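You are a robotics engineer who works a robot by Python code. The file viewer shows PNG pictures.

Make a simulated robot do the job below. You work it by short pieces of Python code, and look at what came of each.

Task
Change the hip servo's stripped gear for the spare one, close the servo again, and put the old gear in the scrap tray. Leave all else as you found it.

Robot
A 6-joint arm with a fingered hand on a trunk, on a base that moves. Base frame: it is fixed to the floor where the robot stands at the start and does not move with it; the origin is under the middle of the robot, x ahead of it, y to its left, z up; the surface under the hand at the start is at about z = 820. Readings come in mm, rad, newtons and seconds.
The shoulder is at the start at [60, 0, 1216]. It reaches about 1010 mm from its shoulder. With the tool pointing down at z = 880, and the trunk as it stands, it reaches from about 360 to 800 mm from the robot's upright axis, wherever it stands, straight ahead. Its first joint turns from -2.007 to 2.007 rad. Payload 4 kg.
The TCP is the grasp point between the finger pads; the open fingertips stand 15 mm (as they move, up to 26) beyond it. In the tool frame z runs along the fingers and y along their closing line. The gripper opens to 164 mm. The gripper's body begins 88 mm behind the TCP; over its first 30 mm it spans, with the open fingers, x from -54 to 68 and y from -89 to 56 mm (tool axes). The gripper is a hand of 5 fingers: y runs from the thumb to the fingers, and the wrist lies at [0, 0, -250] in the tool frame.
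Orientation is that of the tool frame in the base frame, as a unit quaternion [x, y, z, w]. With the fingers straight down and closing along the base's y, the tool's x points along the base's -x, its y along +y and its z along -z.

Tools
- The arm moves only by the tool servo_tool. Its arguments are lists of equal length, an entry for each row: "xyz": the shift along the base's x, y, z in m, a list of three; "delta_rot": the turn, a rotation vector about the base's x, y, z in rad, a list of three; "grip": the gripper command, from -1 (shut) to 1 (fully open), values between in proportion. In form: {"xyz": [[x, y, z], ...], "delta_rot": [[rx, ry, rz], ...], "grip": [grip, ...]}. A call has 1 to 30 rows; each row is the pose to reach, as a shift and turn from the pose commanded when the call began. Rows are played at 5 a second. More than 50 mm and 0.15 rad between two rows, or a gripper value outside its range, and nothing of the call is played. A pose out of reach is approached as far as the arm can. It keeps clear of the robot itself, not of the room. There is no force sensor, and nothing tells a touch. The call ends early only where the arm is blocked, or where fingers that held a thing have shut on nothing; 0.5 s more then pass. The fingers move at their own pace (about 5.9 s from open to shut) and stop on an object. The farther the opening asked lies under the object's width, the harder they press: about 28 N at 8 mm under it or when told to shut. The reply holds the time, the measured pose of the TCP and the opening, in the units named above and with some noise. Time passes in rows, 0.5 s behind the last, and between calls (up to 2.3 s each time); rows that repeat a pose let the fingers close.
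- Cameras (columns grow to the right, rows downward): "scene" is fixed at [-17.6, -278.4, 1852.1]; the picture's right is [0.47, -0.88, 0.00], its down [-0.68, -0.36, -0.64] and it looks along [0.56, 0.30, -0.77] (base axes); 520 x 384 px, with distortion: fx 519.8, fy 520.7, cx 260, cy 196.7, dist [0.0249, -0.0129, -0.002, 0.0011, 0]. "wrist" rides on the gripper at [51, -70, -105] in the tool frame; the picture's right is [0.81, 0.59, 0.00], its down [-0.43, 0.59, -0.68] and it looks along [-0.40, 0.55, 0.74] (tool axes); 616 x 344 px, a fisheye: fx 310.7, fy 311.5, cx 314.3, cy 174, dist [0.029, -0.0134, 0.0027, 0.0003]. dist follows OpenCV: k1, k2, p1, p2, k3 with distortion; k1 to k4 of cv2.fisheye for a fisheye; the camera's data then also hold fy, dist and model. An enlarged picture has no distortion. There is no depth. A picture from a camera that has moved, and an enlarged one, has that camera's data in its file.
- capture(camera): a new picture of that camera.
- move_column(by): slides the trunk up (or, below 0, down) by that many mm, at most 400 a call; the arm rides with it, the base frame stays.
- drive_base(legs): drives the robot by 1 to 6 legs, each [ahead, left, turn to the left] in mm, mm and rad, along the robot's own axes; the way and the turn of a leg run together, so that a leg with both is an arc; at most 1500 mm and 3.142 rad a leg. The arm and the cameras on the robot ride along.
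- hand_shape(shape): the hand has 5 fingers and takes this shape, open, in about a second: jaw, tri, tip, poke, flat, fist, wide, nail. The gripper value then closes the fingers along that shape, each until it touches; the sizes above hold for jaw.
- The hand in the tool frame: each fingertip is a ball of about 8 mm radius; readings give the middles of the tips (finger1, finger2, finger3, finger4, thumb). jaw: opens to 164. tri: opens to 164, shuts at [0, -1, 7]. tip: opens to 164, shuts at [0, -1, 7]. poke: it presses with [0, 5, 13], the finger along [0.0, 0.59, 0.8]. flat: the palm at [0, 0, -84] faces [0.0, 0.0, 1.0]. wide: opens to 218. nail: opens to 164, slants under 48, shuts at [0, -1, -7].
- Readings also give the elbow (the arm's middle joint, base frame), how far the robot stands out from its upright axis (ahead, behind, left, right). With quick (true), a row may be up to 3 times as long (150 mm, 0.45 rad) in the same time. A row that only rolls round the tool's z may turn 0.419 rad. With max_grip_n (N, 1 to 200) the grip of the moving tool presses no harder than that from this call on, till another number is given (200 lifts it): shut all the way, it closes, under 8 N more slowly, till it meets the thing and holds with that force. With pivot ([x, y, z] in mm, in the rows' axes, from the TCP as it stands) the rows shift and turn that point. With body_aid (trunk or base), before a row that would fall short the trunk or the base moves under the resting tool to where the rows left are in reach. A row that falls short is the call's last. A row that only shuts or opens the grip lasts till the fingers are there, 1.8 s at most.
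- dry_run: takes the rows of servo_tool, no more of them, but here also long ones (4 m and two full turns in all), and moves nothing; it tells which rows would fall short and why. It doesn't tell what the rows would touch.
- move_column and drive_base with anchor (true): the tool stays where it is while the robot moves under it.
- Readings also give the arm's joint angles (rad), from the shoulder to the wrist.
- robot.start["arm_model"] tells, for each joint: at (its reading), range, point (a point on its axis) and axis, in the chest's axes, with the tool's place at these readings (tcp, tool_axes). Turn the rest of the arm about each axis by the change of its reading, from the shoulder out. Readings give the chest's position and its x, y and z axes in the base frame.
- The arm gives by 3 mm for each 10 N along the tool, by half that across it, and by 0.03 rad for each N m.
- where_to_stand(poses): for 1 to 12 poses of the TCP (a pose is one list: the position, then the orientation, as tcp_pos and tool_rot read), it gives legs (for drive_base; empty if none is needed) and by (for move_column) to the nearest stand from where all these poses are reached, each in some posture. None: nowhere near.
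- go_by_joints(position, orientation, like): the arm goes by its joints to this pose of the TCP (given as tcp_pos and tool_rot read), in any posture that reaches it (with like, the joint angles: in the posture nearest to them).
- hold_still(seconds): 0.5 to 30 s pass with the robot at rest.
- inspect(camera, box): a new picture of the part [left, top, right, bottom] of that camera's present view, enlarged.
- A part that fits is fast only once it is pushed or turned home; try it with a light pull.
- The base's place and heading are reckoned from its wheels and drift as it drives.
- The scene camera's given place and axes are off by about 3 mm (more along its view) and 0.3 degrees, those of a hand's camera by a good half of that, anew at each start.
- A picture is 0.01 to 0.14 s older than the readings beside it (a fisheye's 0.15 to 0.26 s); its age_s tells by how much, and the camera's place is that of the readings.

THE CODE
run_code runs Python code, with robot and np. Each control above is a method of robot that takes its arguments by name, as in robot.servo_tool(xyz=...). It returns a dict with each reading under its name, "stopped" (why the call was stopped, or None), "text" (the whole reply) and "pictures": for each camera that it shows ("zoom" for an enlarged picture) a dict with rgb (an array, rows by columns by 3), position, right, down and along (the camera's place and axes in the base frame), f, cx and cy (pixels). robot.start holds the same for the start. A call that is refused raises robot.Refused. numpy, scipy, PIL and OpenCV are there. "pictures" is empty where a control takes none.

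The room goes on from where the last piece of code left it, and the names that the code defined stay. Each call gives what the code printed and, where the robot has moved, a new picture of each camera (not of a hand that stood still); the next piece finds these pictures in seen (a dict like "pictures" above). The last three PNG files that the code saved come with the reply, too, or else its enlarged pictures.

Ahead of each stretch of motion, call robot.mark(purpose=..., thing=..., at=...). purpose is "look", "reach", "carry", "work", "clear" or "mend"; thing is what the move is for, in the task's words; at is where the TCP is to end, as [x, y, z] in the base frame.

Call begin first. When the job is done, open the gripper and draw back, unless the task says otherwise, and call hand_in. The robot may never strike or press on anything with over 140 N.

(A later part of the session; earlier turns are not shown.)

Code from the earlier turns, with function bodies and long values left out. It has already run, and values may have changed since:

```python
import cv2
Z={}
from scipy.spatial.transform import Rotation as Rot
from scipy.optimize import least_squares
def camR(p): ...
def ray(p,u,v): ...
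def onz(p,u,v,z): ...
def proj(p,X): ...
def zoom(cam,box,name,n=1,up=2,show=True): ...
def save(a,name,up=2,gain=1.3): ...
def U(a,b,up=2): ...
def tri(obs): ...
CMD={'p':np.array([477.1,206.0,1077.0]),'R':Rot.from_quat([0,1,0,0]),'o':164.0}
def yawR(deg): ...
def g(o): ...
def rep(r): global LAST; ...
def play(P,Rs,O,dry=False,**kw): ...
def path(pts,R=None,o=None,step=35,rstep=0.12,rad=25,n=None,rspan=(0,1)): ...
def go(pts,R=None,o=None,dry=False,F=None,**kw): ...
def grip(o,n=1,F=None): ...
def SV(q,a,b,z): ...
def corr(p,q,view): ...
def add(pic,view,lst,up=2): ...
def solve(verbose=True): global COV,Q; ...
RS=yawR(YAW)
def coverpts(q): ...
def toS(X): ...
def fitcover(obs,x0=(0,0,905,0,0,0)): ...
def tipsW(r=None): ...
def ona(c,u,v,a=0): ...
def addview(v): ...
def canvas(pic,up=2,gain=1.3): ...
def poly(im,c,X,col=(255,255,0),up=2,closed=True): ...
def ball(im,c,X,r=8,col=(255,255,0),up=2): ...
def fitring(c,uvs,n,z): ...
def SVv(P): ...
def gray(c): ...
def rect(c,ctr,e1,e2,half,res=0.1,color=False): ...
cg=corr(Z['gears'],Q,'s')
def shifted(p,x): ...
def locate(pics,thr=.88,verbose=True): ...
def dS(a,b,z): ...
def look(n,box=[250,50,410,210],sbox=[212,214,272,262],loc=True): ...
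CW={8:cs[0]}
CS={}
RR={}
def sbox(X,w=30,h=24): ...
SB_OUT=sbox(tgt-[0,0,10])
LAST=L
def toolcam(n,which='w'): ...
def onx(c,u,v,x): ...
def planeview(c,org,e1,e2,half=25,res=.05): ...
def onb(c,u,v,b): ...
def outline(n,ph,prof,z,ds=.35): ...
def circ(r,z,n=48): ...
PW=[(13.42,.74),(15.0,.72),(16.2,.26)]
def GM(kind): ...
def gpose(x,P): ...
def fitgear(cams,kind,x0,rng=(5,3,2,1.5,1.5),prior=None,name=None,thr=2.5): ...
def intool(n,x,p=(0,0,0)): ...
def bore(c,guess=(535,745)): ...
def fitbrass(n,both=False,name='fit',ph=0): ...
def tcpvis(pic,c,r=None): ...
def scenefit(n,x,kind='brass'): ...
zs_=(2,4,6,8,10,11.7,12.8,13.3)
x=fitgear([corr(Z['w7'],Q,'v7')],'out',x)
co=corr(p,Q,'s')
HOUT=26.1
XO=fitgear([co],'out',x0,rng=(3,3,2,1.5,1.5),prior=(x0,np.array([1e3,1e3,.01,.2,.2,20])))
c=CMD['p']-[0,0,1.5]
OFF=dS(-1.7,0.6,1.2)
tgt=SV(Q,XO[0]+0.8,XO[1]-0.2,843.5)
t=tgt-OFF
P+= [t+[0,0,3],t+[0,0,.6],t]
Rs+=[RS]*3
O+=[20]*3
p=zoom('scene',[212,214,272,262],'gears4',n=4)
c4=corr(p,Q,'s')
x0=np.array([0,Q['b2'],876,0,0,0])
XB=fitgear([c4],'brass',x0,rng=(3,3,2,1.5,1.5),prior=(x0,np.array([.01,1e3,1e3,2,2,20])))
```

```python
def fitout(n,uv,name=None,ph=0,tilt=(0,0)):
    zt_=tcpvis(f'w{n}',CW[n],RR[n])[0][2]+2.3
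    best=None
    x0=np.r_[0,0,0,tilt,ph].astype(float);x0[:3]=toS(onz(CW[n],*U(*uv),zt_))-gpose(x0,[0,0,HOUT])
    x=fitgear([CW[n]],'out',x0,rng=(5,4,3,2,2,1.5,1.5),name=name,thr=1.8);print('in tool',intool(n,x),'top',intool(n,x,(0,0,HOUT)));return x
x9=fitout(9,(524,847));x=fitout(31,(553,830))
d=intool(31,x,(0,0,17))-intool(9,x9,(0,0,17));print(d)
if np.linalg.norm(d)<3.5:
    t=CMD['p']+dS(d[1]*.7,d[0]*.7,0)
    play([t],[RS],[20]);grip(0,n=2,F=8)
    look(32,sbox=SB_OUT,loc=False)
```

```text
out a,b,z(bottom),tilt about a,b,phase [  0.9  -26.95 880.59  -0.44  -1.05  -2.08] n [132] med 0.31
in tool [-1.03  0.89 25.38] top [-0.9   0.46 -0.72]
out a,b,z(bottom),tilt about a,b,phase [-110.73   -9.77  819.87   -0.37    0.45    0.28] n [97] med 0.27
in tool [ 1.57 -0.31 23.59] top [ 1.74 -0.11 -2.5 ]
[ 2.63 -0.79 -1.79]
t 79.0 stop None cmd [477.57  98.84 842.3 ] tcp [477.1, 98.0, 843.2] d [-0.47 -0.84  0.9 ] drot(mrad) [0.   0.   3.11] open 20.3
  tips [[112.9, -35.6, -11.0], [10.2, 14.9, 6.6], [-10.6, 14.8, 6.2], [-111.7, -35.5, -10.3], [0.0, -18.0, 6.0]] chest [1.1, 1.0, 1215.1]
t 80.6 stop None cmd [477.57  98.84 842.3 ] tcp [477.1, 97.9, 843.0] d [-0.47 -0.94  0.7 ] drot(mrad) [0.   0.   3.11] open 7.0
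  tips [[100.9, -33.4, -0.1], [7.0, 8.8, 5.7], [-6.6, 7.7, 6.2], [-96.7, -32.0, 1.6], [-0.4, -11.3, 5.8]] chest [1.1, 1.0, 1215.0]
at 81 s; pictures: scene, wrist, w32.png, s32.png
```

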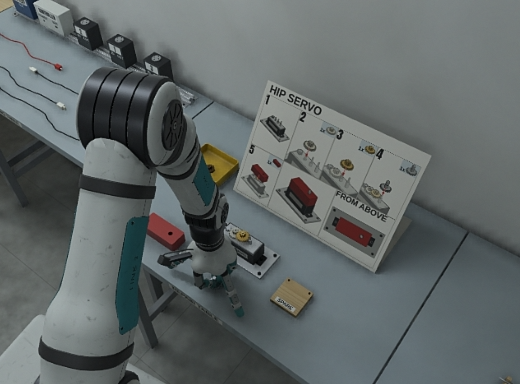

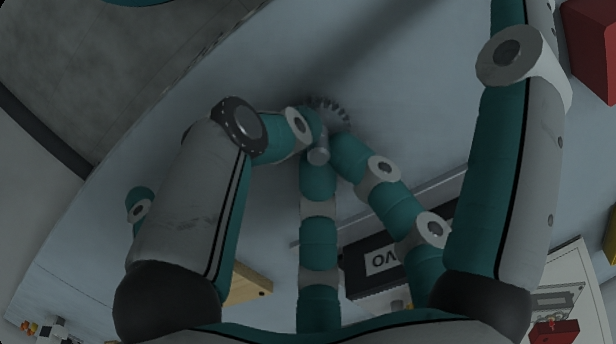

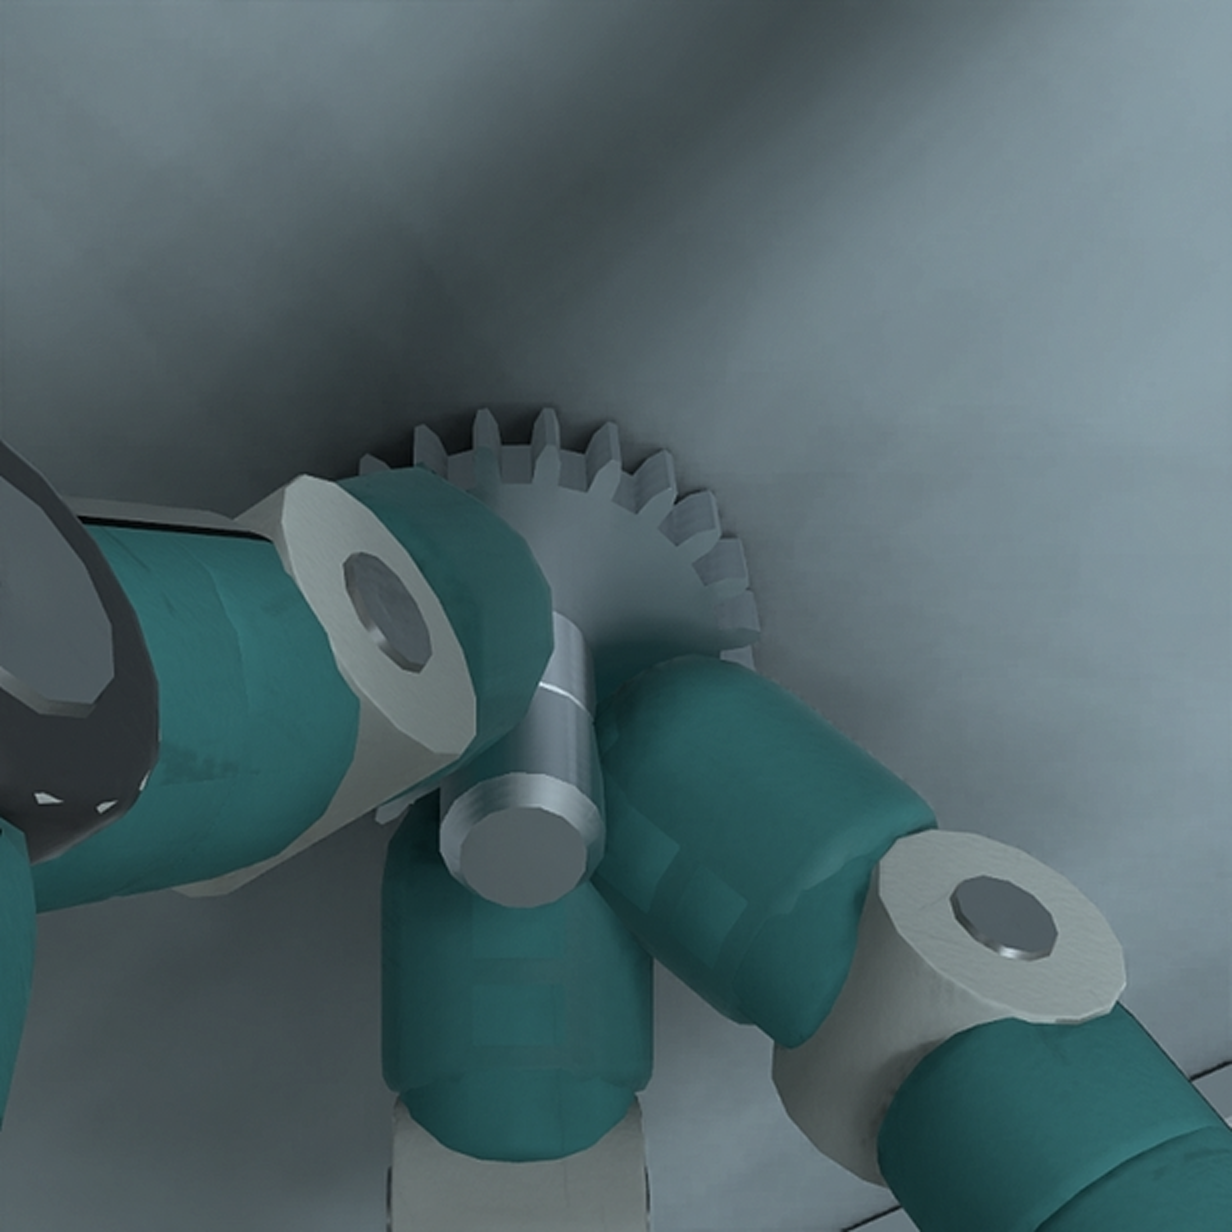

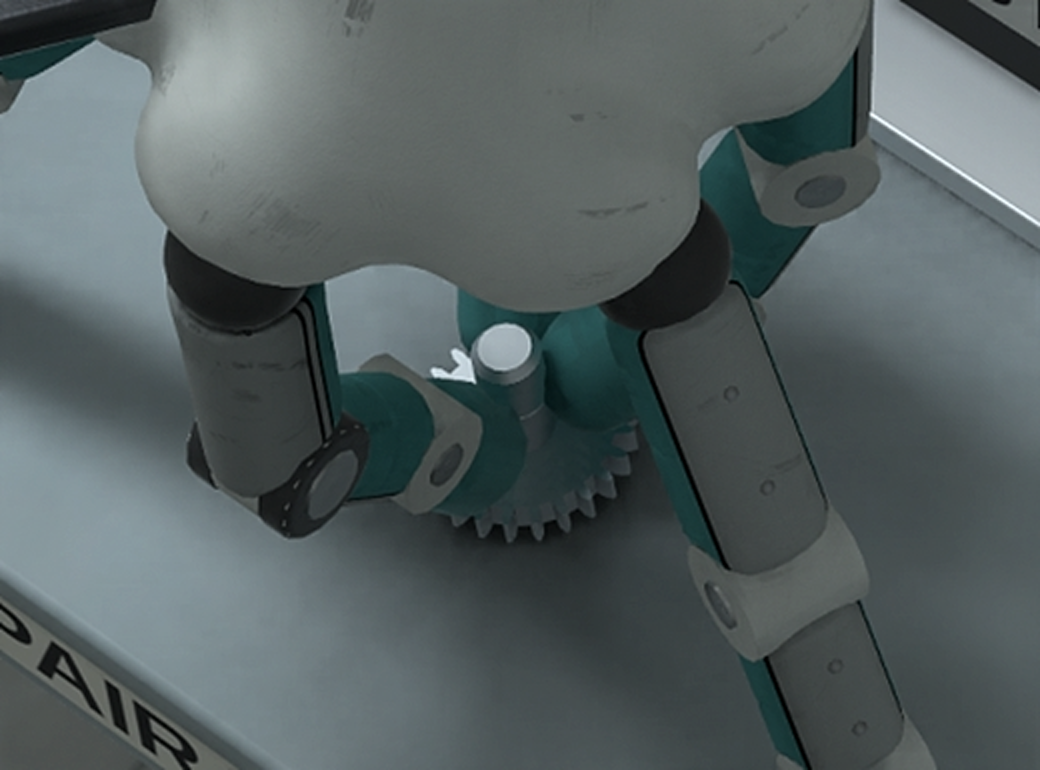

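```python
def mask(c,polys):
    m=np.zeros(c['rgb'].shape[:2],np.uint8)
    for q in polys: cv2.fillPoly(m,[(np.array(q)/2).astype(np.int32)],1)
    c['mask']=m;return c
WM=[[(0,440),(320,470),(420,460),(500,500),(560,580),(560,680),(520,745),(430,800),(430,930),(620,930),(620,690),(680,648),(740,655),(960,810),(1231,1231),(0,1231)]]
mask(CW[32],WM)
x=fitout(32,(523,856),tilt=(-2.3,-1.8),name='fit')
mask(CS[32],[[(350,340),(400,350),(440,382),(480,385),(530,420),(530,470),(490,515),(440,520),(350,500)],[(455,250),(700,250),(700,420),(630,420),(590,440),(540,400),(540,320),(470,320),(455,345)]])
x0=x.copy();x0[:3]=toS(onz(CS[32],*U(505,347),846.6))-(gpose(x,[0,0,HOUT])-x[:3])
xs=fitgear([CS[32]],'out',x0,rng=(3,3,2,2,1.5,1.5),prior=(x0,np.array([1e3,1e3,.01,5,5,20])),name='fit0',thr=1.8)
```

```text
out a,b,z(bottom),tilt about a,b,phase [-114.49   -7.15  827.54   -3.19   -3.62   -0.53] n [69] med 0.29
in tool [ 1.66 -4.   15.22] top [  3.12  -5.64 -10.79]
out a,b,z(bottom),tilt about a,b,phase [-109.51  -11.41  820.59   -3.04   -3.39   -1.48] n [101] med 0.28
at 81 s; pictures: fit.png, fit0.png
```

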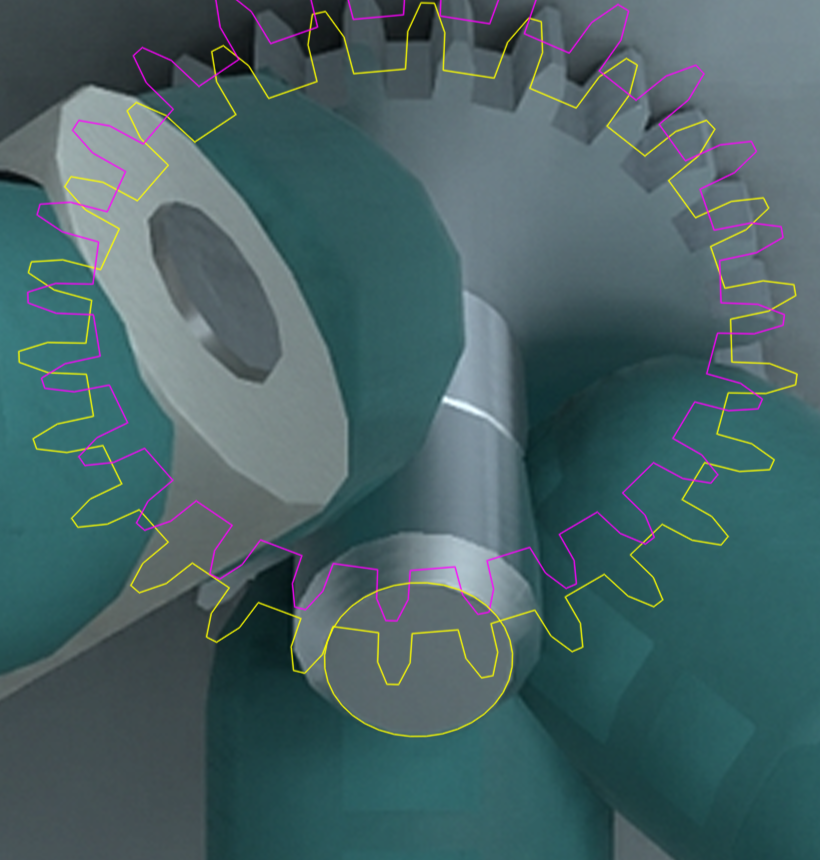

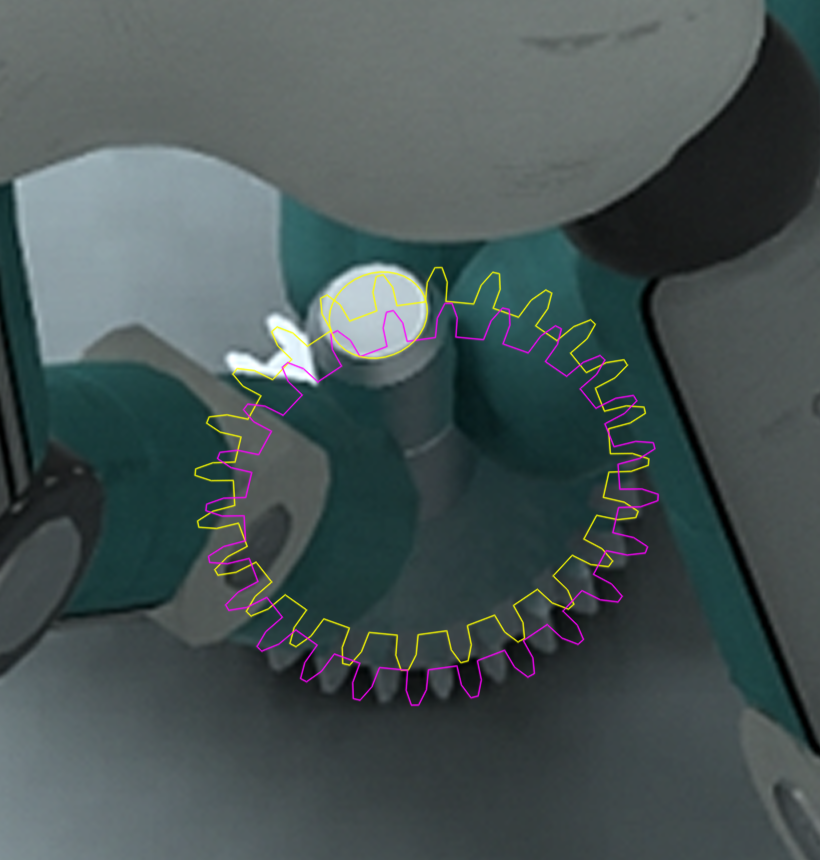

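```python
def tipsM(z): 
    a=np.radians(7.5+15*np.arange(24));return np.c_[16.15*np.cos(a),16.15*np.sin(a),np.full(24,z)]
def pnp(obs,x0,free=False):
    best=None
    for ph in np.arange(-7.5,7.5,2.5):
        def res(y):
            x=y[:6];r=[]
            for i,(c,top,tt,tb) in enumerate(obs):
                sh=y[6:9] if(free and i==0) else 0;w=1 if i==0 else 1.3
                r.append(2*w*(proj(c,SVv(gpose(x,[0,0,HOUT])+sh))[0]-U(*top)))
                for pts,z in((tt,5),(tb,0)):
                    M=proj(c,SVv(gpose(x,tipsM(z))+sh))
                    for q in pts:
                        d=M-U(*q);r.append(w*d[np.argmin((d**2).sum(1))])
            if free: r.append(y[6:9]/4)
            return np.concatenate(r)
        s=least_squares(res,np.r_[x0[:5],ph,[0]*(3*free)],loss='soft_l1')
        if best is None or s.cost<best.cost: best=s
    print('pnp',best.x,'rms',np.sqrt((best.fun**2).mean()));return best.x
WT=[(488,449),(550,450),(615,464),(673,492),(718,535),(747,584),(761,637),(379,820)];WB=[(420,425),(486,409),(548,409),(612,423),(668,451),(712,491),(739,538),(751,591)]
y=pnp([(CW[32],(523,856),WT,WB),(CS[32],(505,347),[(433,373),(453,351)],[(482,538),(510,542),(538,541),(566,532),(592,518),(613,497),(629,474),(637,450)])],np.array([-109.5,-9.7,820.5,-1,-2,0]),free=True)
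cw=dict(CW[32]);cw['position']=cw['position']-dS(*y[6:])
x=fitgear([cw,CS[32]],'out',y[:6],rng=(2,2,1.5,1.5),name='fit',thr=1.5)
t_,Rt=tcpvis('w32',cw,RR[32]);GT=Rt.inv().apply(SVv(x[:3])[0]-t_);print(GT)
```

```text
pnp [-109.06   -9.22  817.62   -1.61   -1.59   -5.3    -0.56   -1.14    1.44] rms 0.896026636136135
out a,b,z(bottom),tilt about a,b,phase [-108.97   -9.12  817.74   -1.55   -2.62   -4.89] n [145, 164] med 0.24
[-1.48  0.95 23.58]
at 81 s; pictures: fit.png
```

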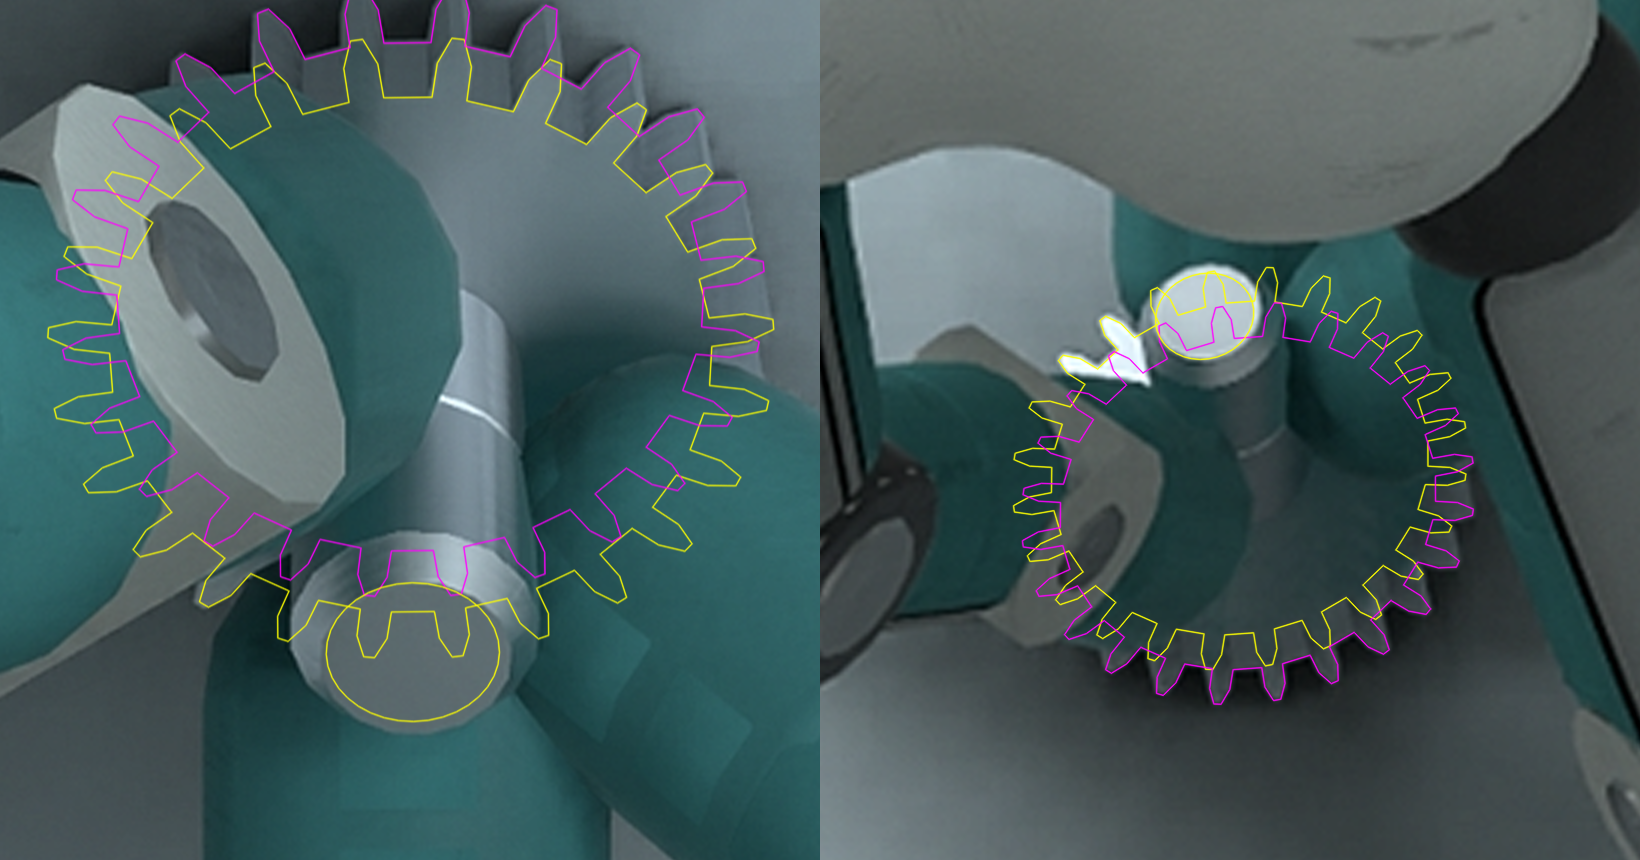

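```python
_GM=GM
def GM(kind):
    if kind=='wheel': return [(outline(24,7.5,PW,5),0),(outline(24,7.5,PW,0),1)]
    return _GM(kind)
xw=fitgear([corr(Z['w7'],Q,'v7'),CW[8],cg],'wheel',[0,Q['bs'],882.2,0,0,0],prior=(np.zeros(6),np.array([1e3,1e3,1e5,.01,.01,20])))
for c_,uv in((corr(Z['w7'],Q,'v7'),(531,847)),(CW[8],(512,836)),(cg,(649,303))): print(ona(c_,*U(*uv),xw[0])-xw[:3])
xw=fitgear([co],'wheel',[-109.5,-10,819.8,0,0,-5],rng=(4,3,2,1.5,1.5),prior=(np.array([0,0,819.8,0,0,0]),np.array([1e3,1e3,.01,.01,.01,20])))
print(ona(co,*U(516,343),xw[0])-xw[:3])
for H in(26.3,26.6,27):
    HOUT=H;RTOP=3.55
    y=pnp([(CW[32],(523,856),WT,WB),(CS[32],(505,347),[(433,373),(453,351)],[(482,538),(510,542),(538,541),(566,532),(592,518),(613,497),(629,474),(637,450)])],np.array([-109.5,-9.7,820.5,-1,-2,0]),free=True)
    cw=dict(CW[32]);cw['position']=cw['position']-dS(*y[6:])
    x=fitgear([cw,CS[32]],'out',y[:6],rng=(2,2,1.5,1.5),thr=1.5)
    t_,Rt=tcpvis('w32',cw,RR[32]);GT=Rt.inv().apply(SVv(x[:3])[0]-t_);print(GT)
```

```text
wheel a,b,z(bottom),tilt about a,b,phase [  0.11 -26.42 882.54  -0.    -0.43   0.05] n [211, 211, 363] med 0.25
[-0.   -0.02 25.74]
[-0.   -0.14 25.78]
[-0.   -0.17 26.39]
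wheel a,b,z(bottom),tilt about a,b,phase [-109.4   -10.12  819.8     0.     -0.     -5.61] n [359] med 0.25
[ 0.   -0.27 26.45]
pnp [-108.67   -8.83  816.66   -1.6    -1.72   -5.29   -0.8    -1.61    2.12] rms 0.9228046044162723
out a,b,z(bottom),tilt about a,b,phase [-108.59   -8.78  816.83   -1.91   -2.55   -5.04] n [144, 169] med 0.25
[-1.61  1.08 23.81]
pnp [-108.03   -8.18  815.08   -1.56   -1.87    9.76   -1.25   -2.35    3.34] rms 1.0065238845937756
out a,b,z(bottom),tilt about a,b,phase [-107.98   -7.94  815.18   -0.61   -1.92   10.57] n [139, 176] med 0.29
[-1.5   1.25 24.24]
pnp [-107.21   -7.32  813.02   -1.49   -2.01   -5.17   -1.88   -3.28    5.06] rms 1.2194399103773008
out a,b,z(bottom),tilt about a,b,phase [-107.22   -7.17  813.41   -1.35   -2.75   -4.69] n [142, 170] med 0.26
[-1.67  1.38 24.28]
at 81 s; pictures: none, as the robot has not moved
```

```python
HOUT=26.0;RTOP=3.5
RZ=Rot.from_euler('z',Q['th'],degrees=True)
def gR(x): return Rot.from_rotvec(np.radians([x[3],x[4],0]))*Rot.from_euler('z',x[5],degrees=True)
Rn=RZ*gR([0,0,0,-1.6,-2.0,-5.2]).inv()*RZ.inv()*CMD['R']
GT=np.array([-1.3,0.7,23.2]);OFF=dS(-1.7,0.8,1.5)
tgt=SV(Q,0.05,-26.45,899.5)-Rn.apply(GT);t=tgt-OFF;c=CMD['p'].copy()
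robot.mark(purpose='carry',thing="the output gear",at=(tgt-[0,0,17]).round(1).tolist())
P,Rs,O=path([[c[0],c[1],948],[t[0],t[1],948],t+[0,0,6]],Rn,rad=35,step=28,rspan=(.15,.85))
P+=[t+[0,0,2.5],t+[0,0,.5],t];Rs+=[Rn]*3;O+=[0]*3
print(np.array([toS(p) for p in P]))
play(P,Rs,O)
look(33)
```

```text
[[-107.37   -9.04  849.17]
 [-107.37   -9.04  869.78]
 [-107.37   -9.04  897.27]
 [-106.2    -9.23  924.67]
 [ -89.77  -11.87  945.08]
 [ -62.98  -16.18  948.  ]
 [ -35.85  -20.54  948.  ]
 [  -8.71  -24.9   948.  ]
 [   1.8   -26.59  934.11]
 [   1.8   -26.59  927.24]
 [   1.8   -26.59  923.74]
 [   1.8   -26.59  921.74]
 [   1.8   -26.59  921.24]]
t 83.4 stop None cmd [582.57  64.17 921.24] tcp [582.3, 65.2, 922.3] d [-0.27  1.03  1.06] drot(mrad) [-0.8   2.94 -4.03] open 7.2
  tips [[89.1, -29.2, 4.6], [7.0, 8.8, 5.7], [-6.6, 7.7, 6.2], [-94.1, -30.4, 4.2], [-0.4, -11.3, 5.8]] chest [1.5, 0.7, 1215.0]
tcp by sight [  0.14 -25.94 924.55] read [  1.37 -25.62 922.3 ] cmd [  1.8  -26.59 921.24]
at 83 s; pictures: scene, wrist, w33.png, s33.png
```

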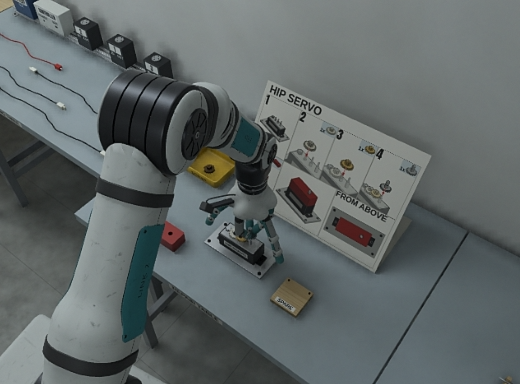

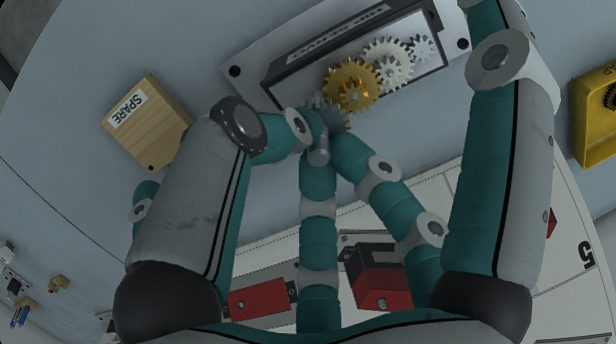

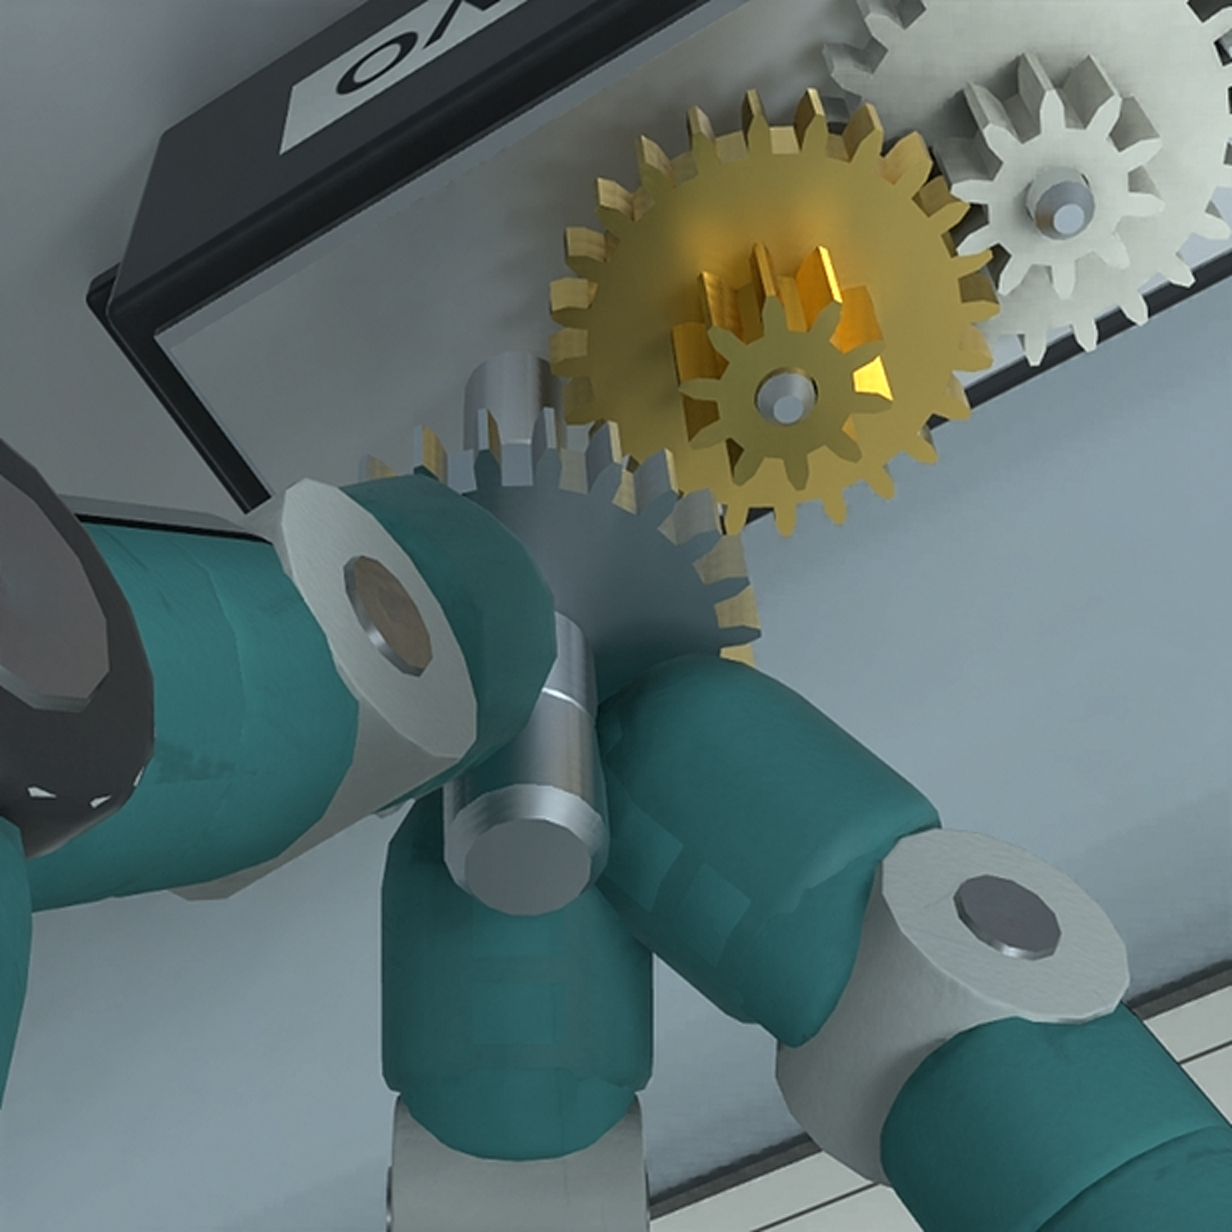

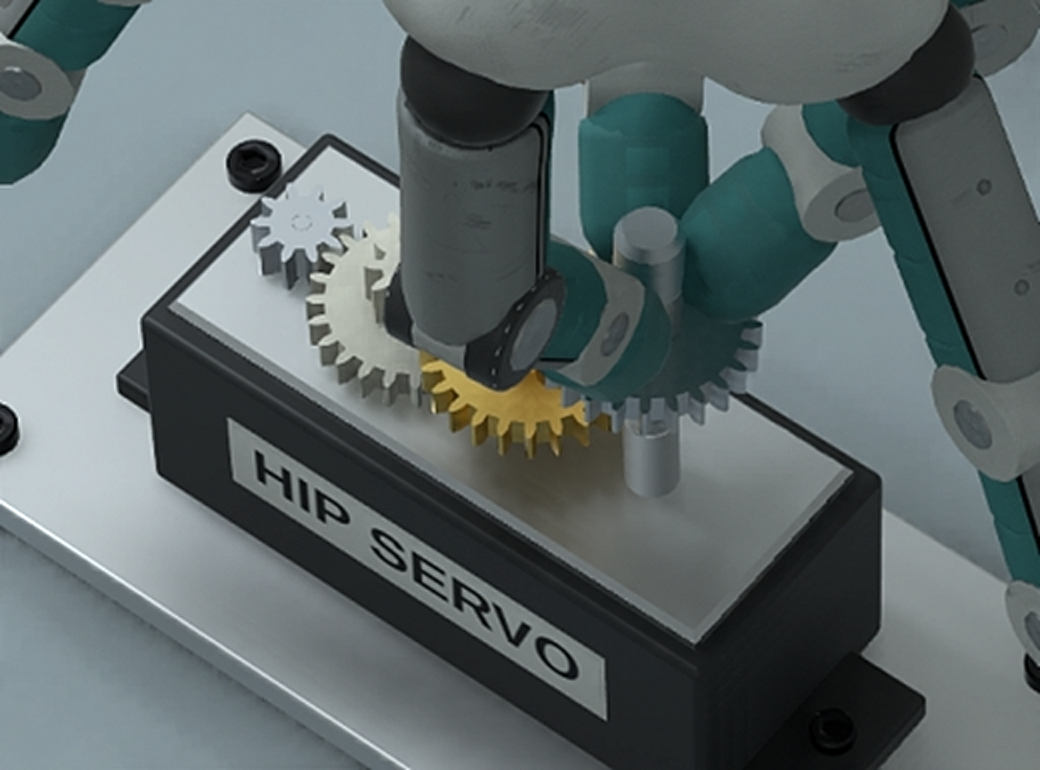

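```python
locate(['w33','w33b'])
mask(CW[33],WM)
y=pnp([(CW[33],(528,866),WT[:-1],WB),(CS[33],(650,229),[],[(593,419),(619,429),(646,433),(673,430),(700,423),(723,410),(744,391),(758,369)])],np.array([0,-26.5,899,0,0,0]),free=False)
x=fitgear([CW[33],CS[33]],'out',y[:6],rng=(2,2,1.5,1.5),name='fit',thr=1.5);GT=intool(33,x);print(GT)
xw=fitgear([CW[33]],'out',x,rng=(2,2,1.5,1.5),thr=1.5);print(intool(33,xw))
xs=fitgear([CS[33]],'out',x,rng=(2,2,1.5,1.5),thr=1.5,prior=(x,np.array([1e3,1e3,.01,5,5,5])))
fitgear([CW[33],CS[33]],'brass',XB,rng=(2,2,1.5,1.5));
```

```text
locate [-0.1   0.47 -1.06  1.83 -2.6   0.21] [(0, 0.4), (8, 0.7), (9, 0.6), (0, 0.2), (1, 0.2), (2, 0.2), (3, 0.2), (4, 0.2), (5, 0.2), (6, 0.2), (7, 0.2), (8, 0.2), (9, 0.2), (10, 0.1), (11, 0.7), (12, 1.0), (14, 0.3), (17, 0.1)]
tcp by sight [  0.14 -25.94 924.55] read [  1.37 -25.62 922.3 ] cmd [  1.8  -26.59 921.24]
pnp [ -0.26 -26.79 900.69   0.83   3.34  -1.47] rms 1.8876028035191732
out a,b,z(bottom),tilt about a,b,phase [ -0.48 -26.62 900.75   1.7    2.21  -1.81] n [115, 214] med 0.37
[-1.28  0.15 23.79]
out a,b,z(bottom),tilt about a,b,phase [ -0.24 -26.56 901.49   0.2    1.96  -0.43] n [150] med 0.32
[-1.21  0.37 23.04]
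out a,b,z(bottom),tilt about a,b,phase [ -0.92 -26.73 900.75   1.1    2.37  -0.59] n [241] med 0.26
brass a,b,z(bottom),tilt about a,b,phase [ -0.17  -4.87 876.26  -0.04  -0.51  -0.12] n [452, 199] med 0.26
at 83 s; pictures: fit.png
```

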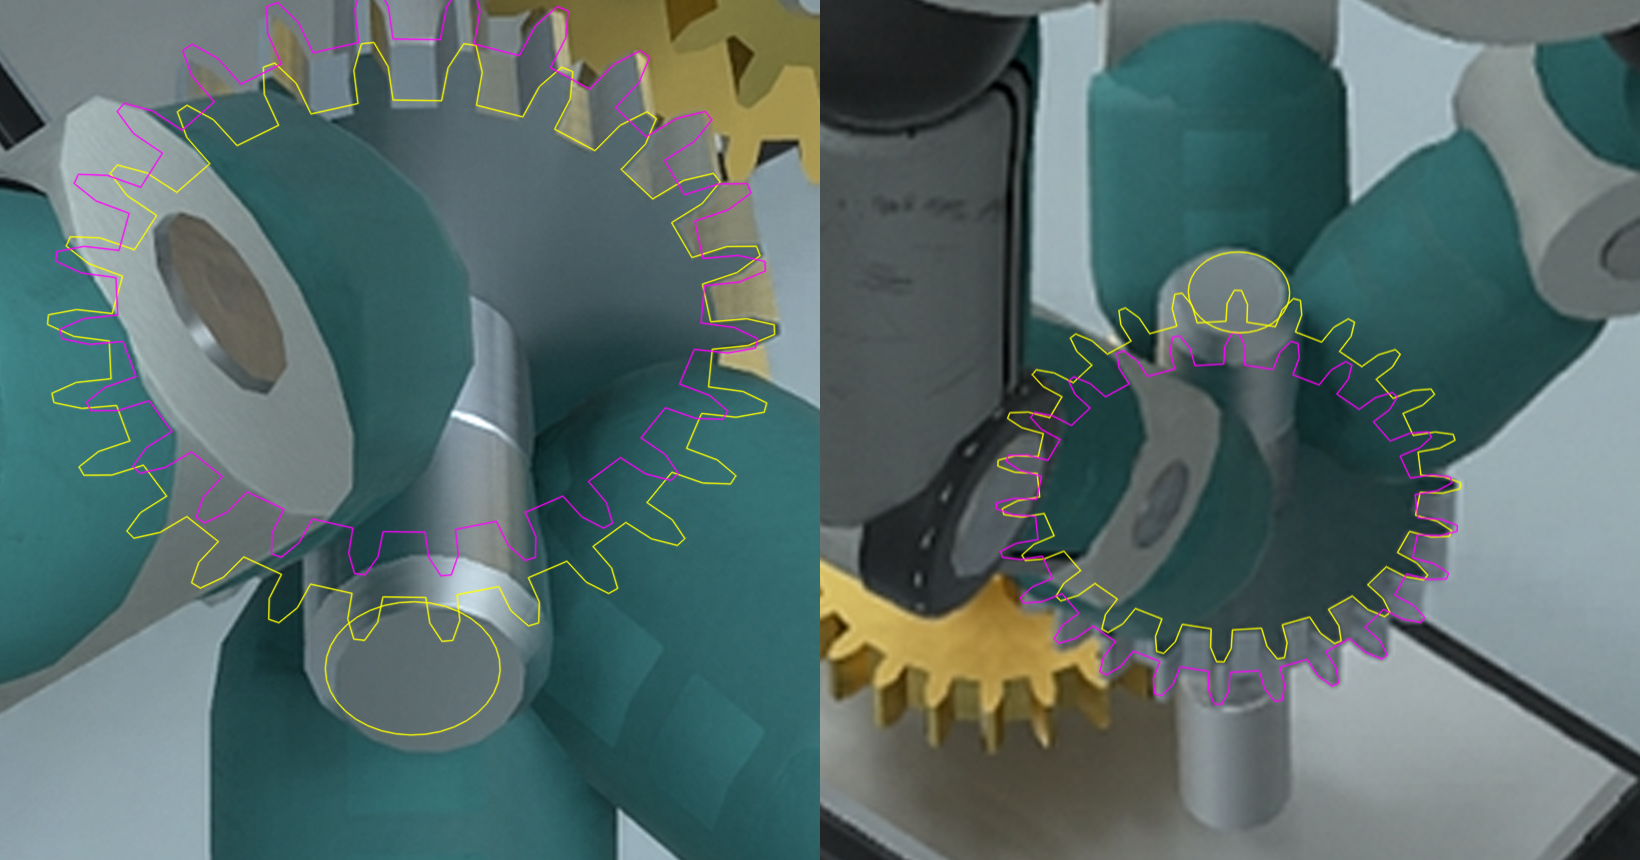

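```python
for c_,l,r_ in((CW[8],(450,836),(575,836)),(corr(Z['w7'],Q,'v7'),(477,847),(585,847)),(cg,(623,303),(675,303))):
    print(np.linalg.norm(onz(c_,*U(*l),908.5)-onz(c_,*U(*r_),908.5))/2)
RTOP=3.72
def fit2(n,x,sh=np.zeros(3),name='fit'):
    "tilt and phase from both views, each view with its own shift"
    xw=fitgear([CW[n]],'out',x+np.r_[sh,0,0,0],rng=(3,2,2,1.5,1.5),thr=1.5,prior=(x+np.r_[sh,0,0,0],np.array([1e3,1e3,.3,5,5,5])),name=name)
    xs=fitgear([CS[n]],'out',x,rng=(3,2,2,1.5,1.5),thr=1.5,prior=(x,np.array([1e3,1e3,.01,5,5,5])),name=name and name+'0')
    return xw,xs
y=pnp([(CW[33],(528,866),WT[:-1],WB),(CS[33],(650,229),[],[(593,419),(619,429),(646,433),(673,430),(700,423),(723,410),(744,391),(758,369)])],np.array([0,-26.5,899,0,0,0]),free=True)
xw,xs=fit2(33,y[:6],y[6:])
```

```text
3.7252037659697477
3.7700553089260667
3.6358997077710176
pnp [  2.92 -23.73 894.03   0.37   2.6   -0.77  -3.16  -2.94   7.23] rms 1.07553597708674
out a,b,z(bottom),tilt about a,b,phase [ -0.73 -26.36 902.37   0.22   2.23  -0.36] n [175] med 0.27
out a,b,z(bottom),tilt about a,b,phase [  2.72 -23.91 894.03  -0.04   2.69  -0.77] n [247] med 0.25
at 83 s; pictures: fit.png, fit0.png
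```

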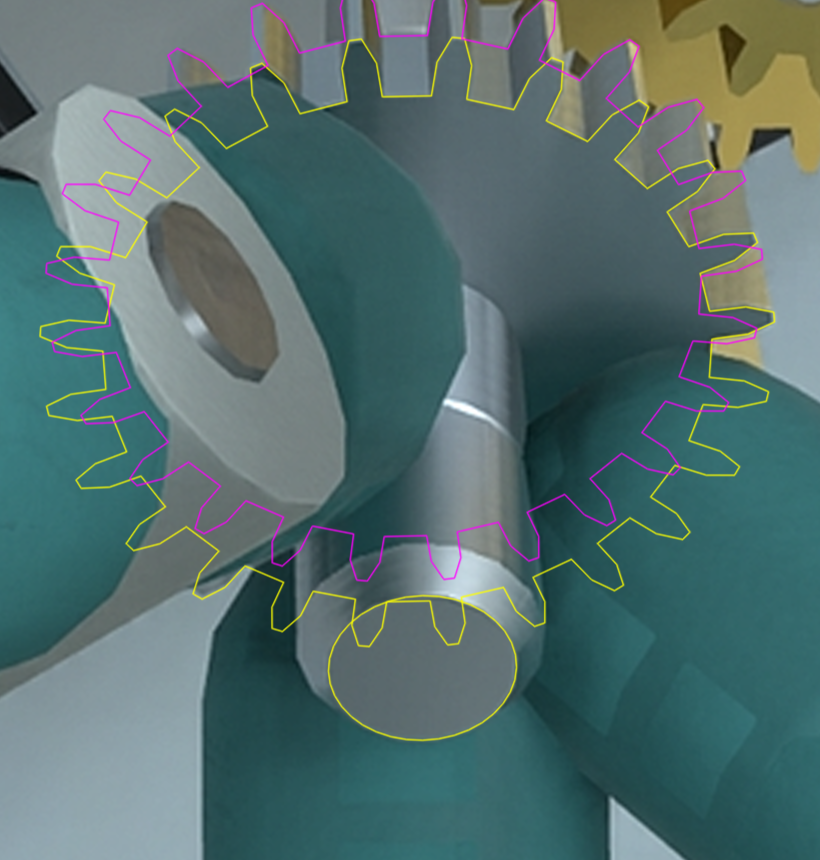

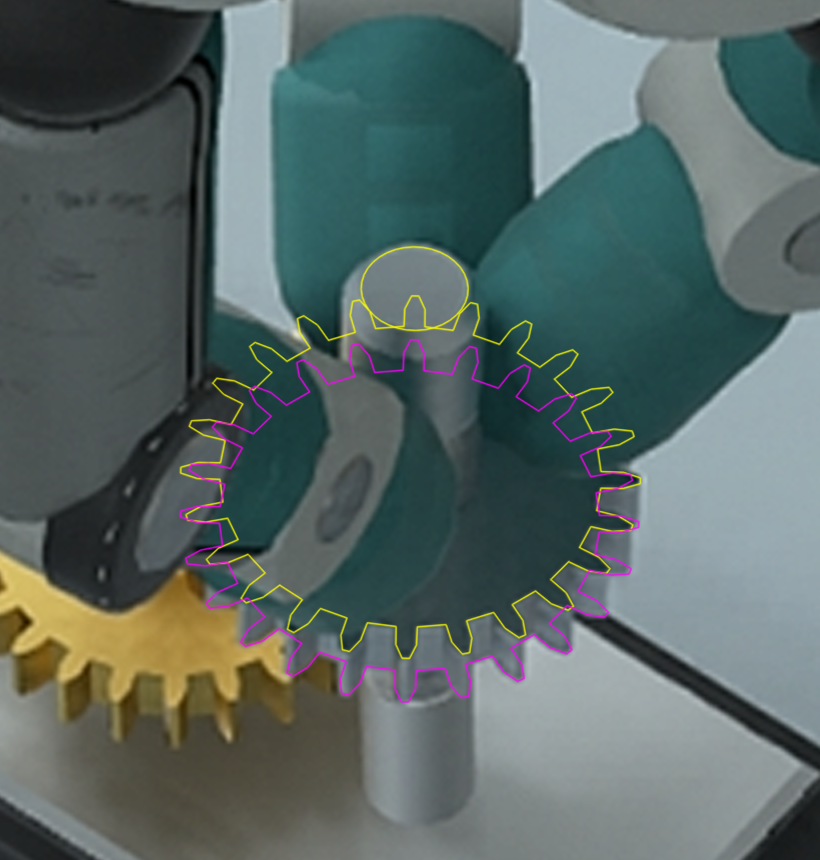

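```python
GT=np.array([-1.25,0.25,22.9])
def adjust(dpos,drot,fs=(.4,.75,.95,1),o=0):
    c=CMD['p'].copy();R0=CMD['R'];piv=c+R0.apply(GT);P=[];Rs=[]
    for f in fs:
        R=Rot.from_rotvec(RZ.apply(np.radians(drot))*f)*R0;Rs.append(R);P.append(piv+dS(*dpos)*f-R.apply(GT))
    return play(P,Rs,[o]*len(P))
def carrypose(n0,x,n1):
    "pose of a held gear in view n1, if it sits in the hand as in view n0"
    A=camR(CW[n1]).T@camR(CW[n0]);p=CW[n1]['position']+A@(SVv(x[:3])[0]-CW[n0]['position'])
    R=RZ.inv()*Rot.from_matrix(A)*RZ*gR(x)
    return np.r_[toS(p),np.degrees(R.as_rotvec())]
XW33=xw.copy()
adjust((0.6,0.25,-4.3),(-0.1,-2.6,0.5))
look(34);mask(CW[34],WM)
def measure_out(n):
    x0=carrypose(33,XW33,n)
    xw=fitgear([CW[n]],'out',x0,rng=(4,3,2,2,1.5,1.5),thr=1.5,prior=(x0,np.array([1e3,1e3,.3,5,5,5])));print('moved in grip',xw-x0)
    x=xw+[.38,-.25,-.6,0,0,0];print('wrist says',x)
    xs=fitgear([CS[n]],'out',x,rng=(4,3,2,2,1.5,1.5),thr=1.5,prior=(x,np.array([1e3,1e3,.01,.2,.2,.2])),name='fit');return x,xs
x,xs=measure_out(34)
```

```text
t 84.4 stop None cmd [582.18  64.53 916.93] tcp [580.2, 64.8, 917.9] d [-1.98  0.27  0.97] drot(mrad) [1.19 5.01 5.14] open 7.2
  tips [[89.1, -29.2, 4.6], [7.0, 8.8, 5.7], [-6.6, 7.7, 6.2], [-94.1, -30.4, 4.2], [-0.4, -11.3, 5.8]] chest [1.4, 0.7, 1215.0]
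tcp by sight [ -0.95 -25.61 919.18] read [ -0.64 -26.35 917.9 ] cmd [  1.35 -26.3  916.93]
out a,b,z(bottom),tilt about a,b,phase [ -0.98 -26.02 897.05   0.19  -0.07   0.4 ] n [176] med 0.24
moved in grip [-0.04 -0.    0.07 -0.06 -0.03  0.01]
wrist says [ -0.6  -26.27 896.45   0.19  -0.07   0.4 ]
out a,b,z(bottom),tilt about a,b,phase [ -1.26 -26.45 896.45   0.31   0.45   0.46] n [244] med 0.25
at 84 s; pictures: scene, wrist, w34.png, s34.png, fit.png
```

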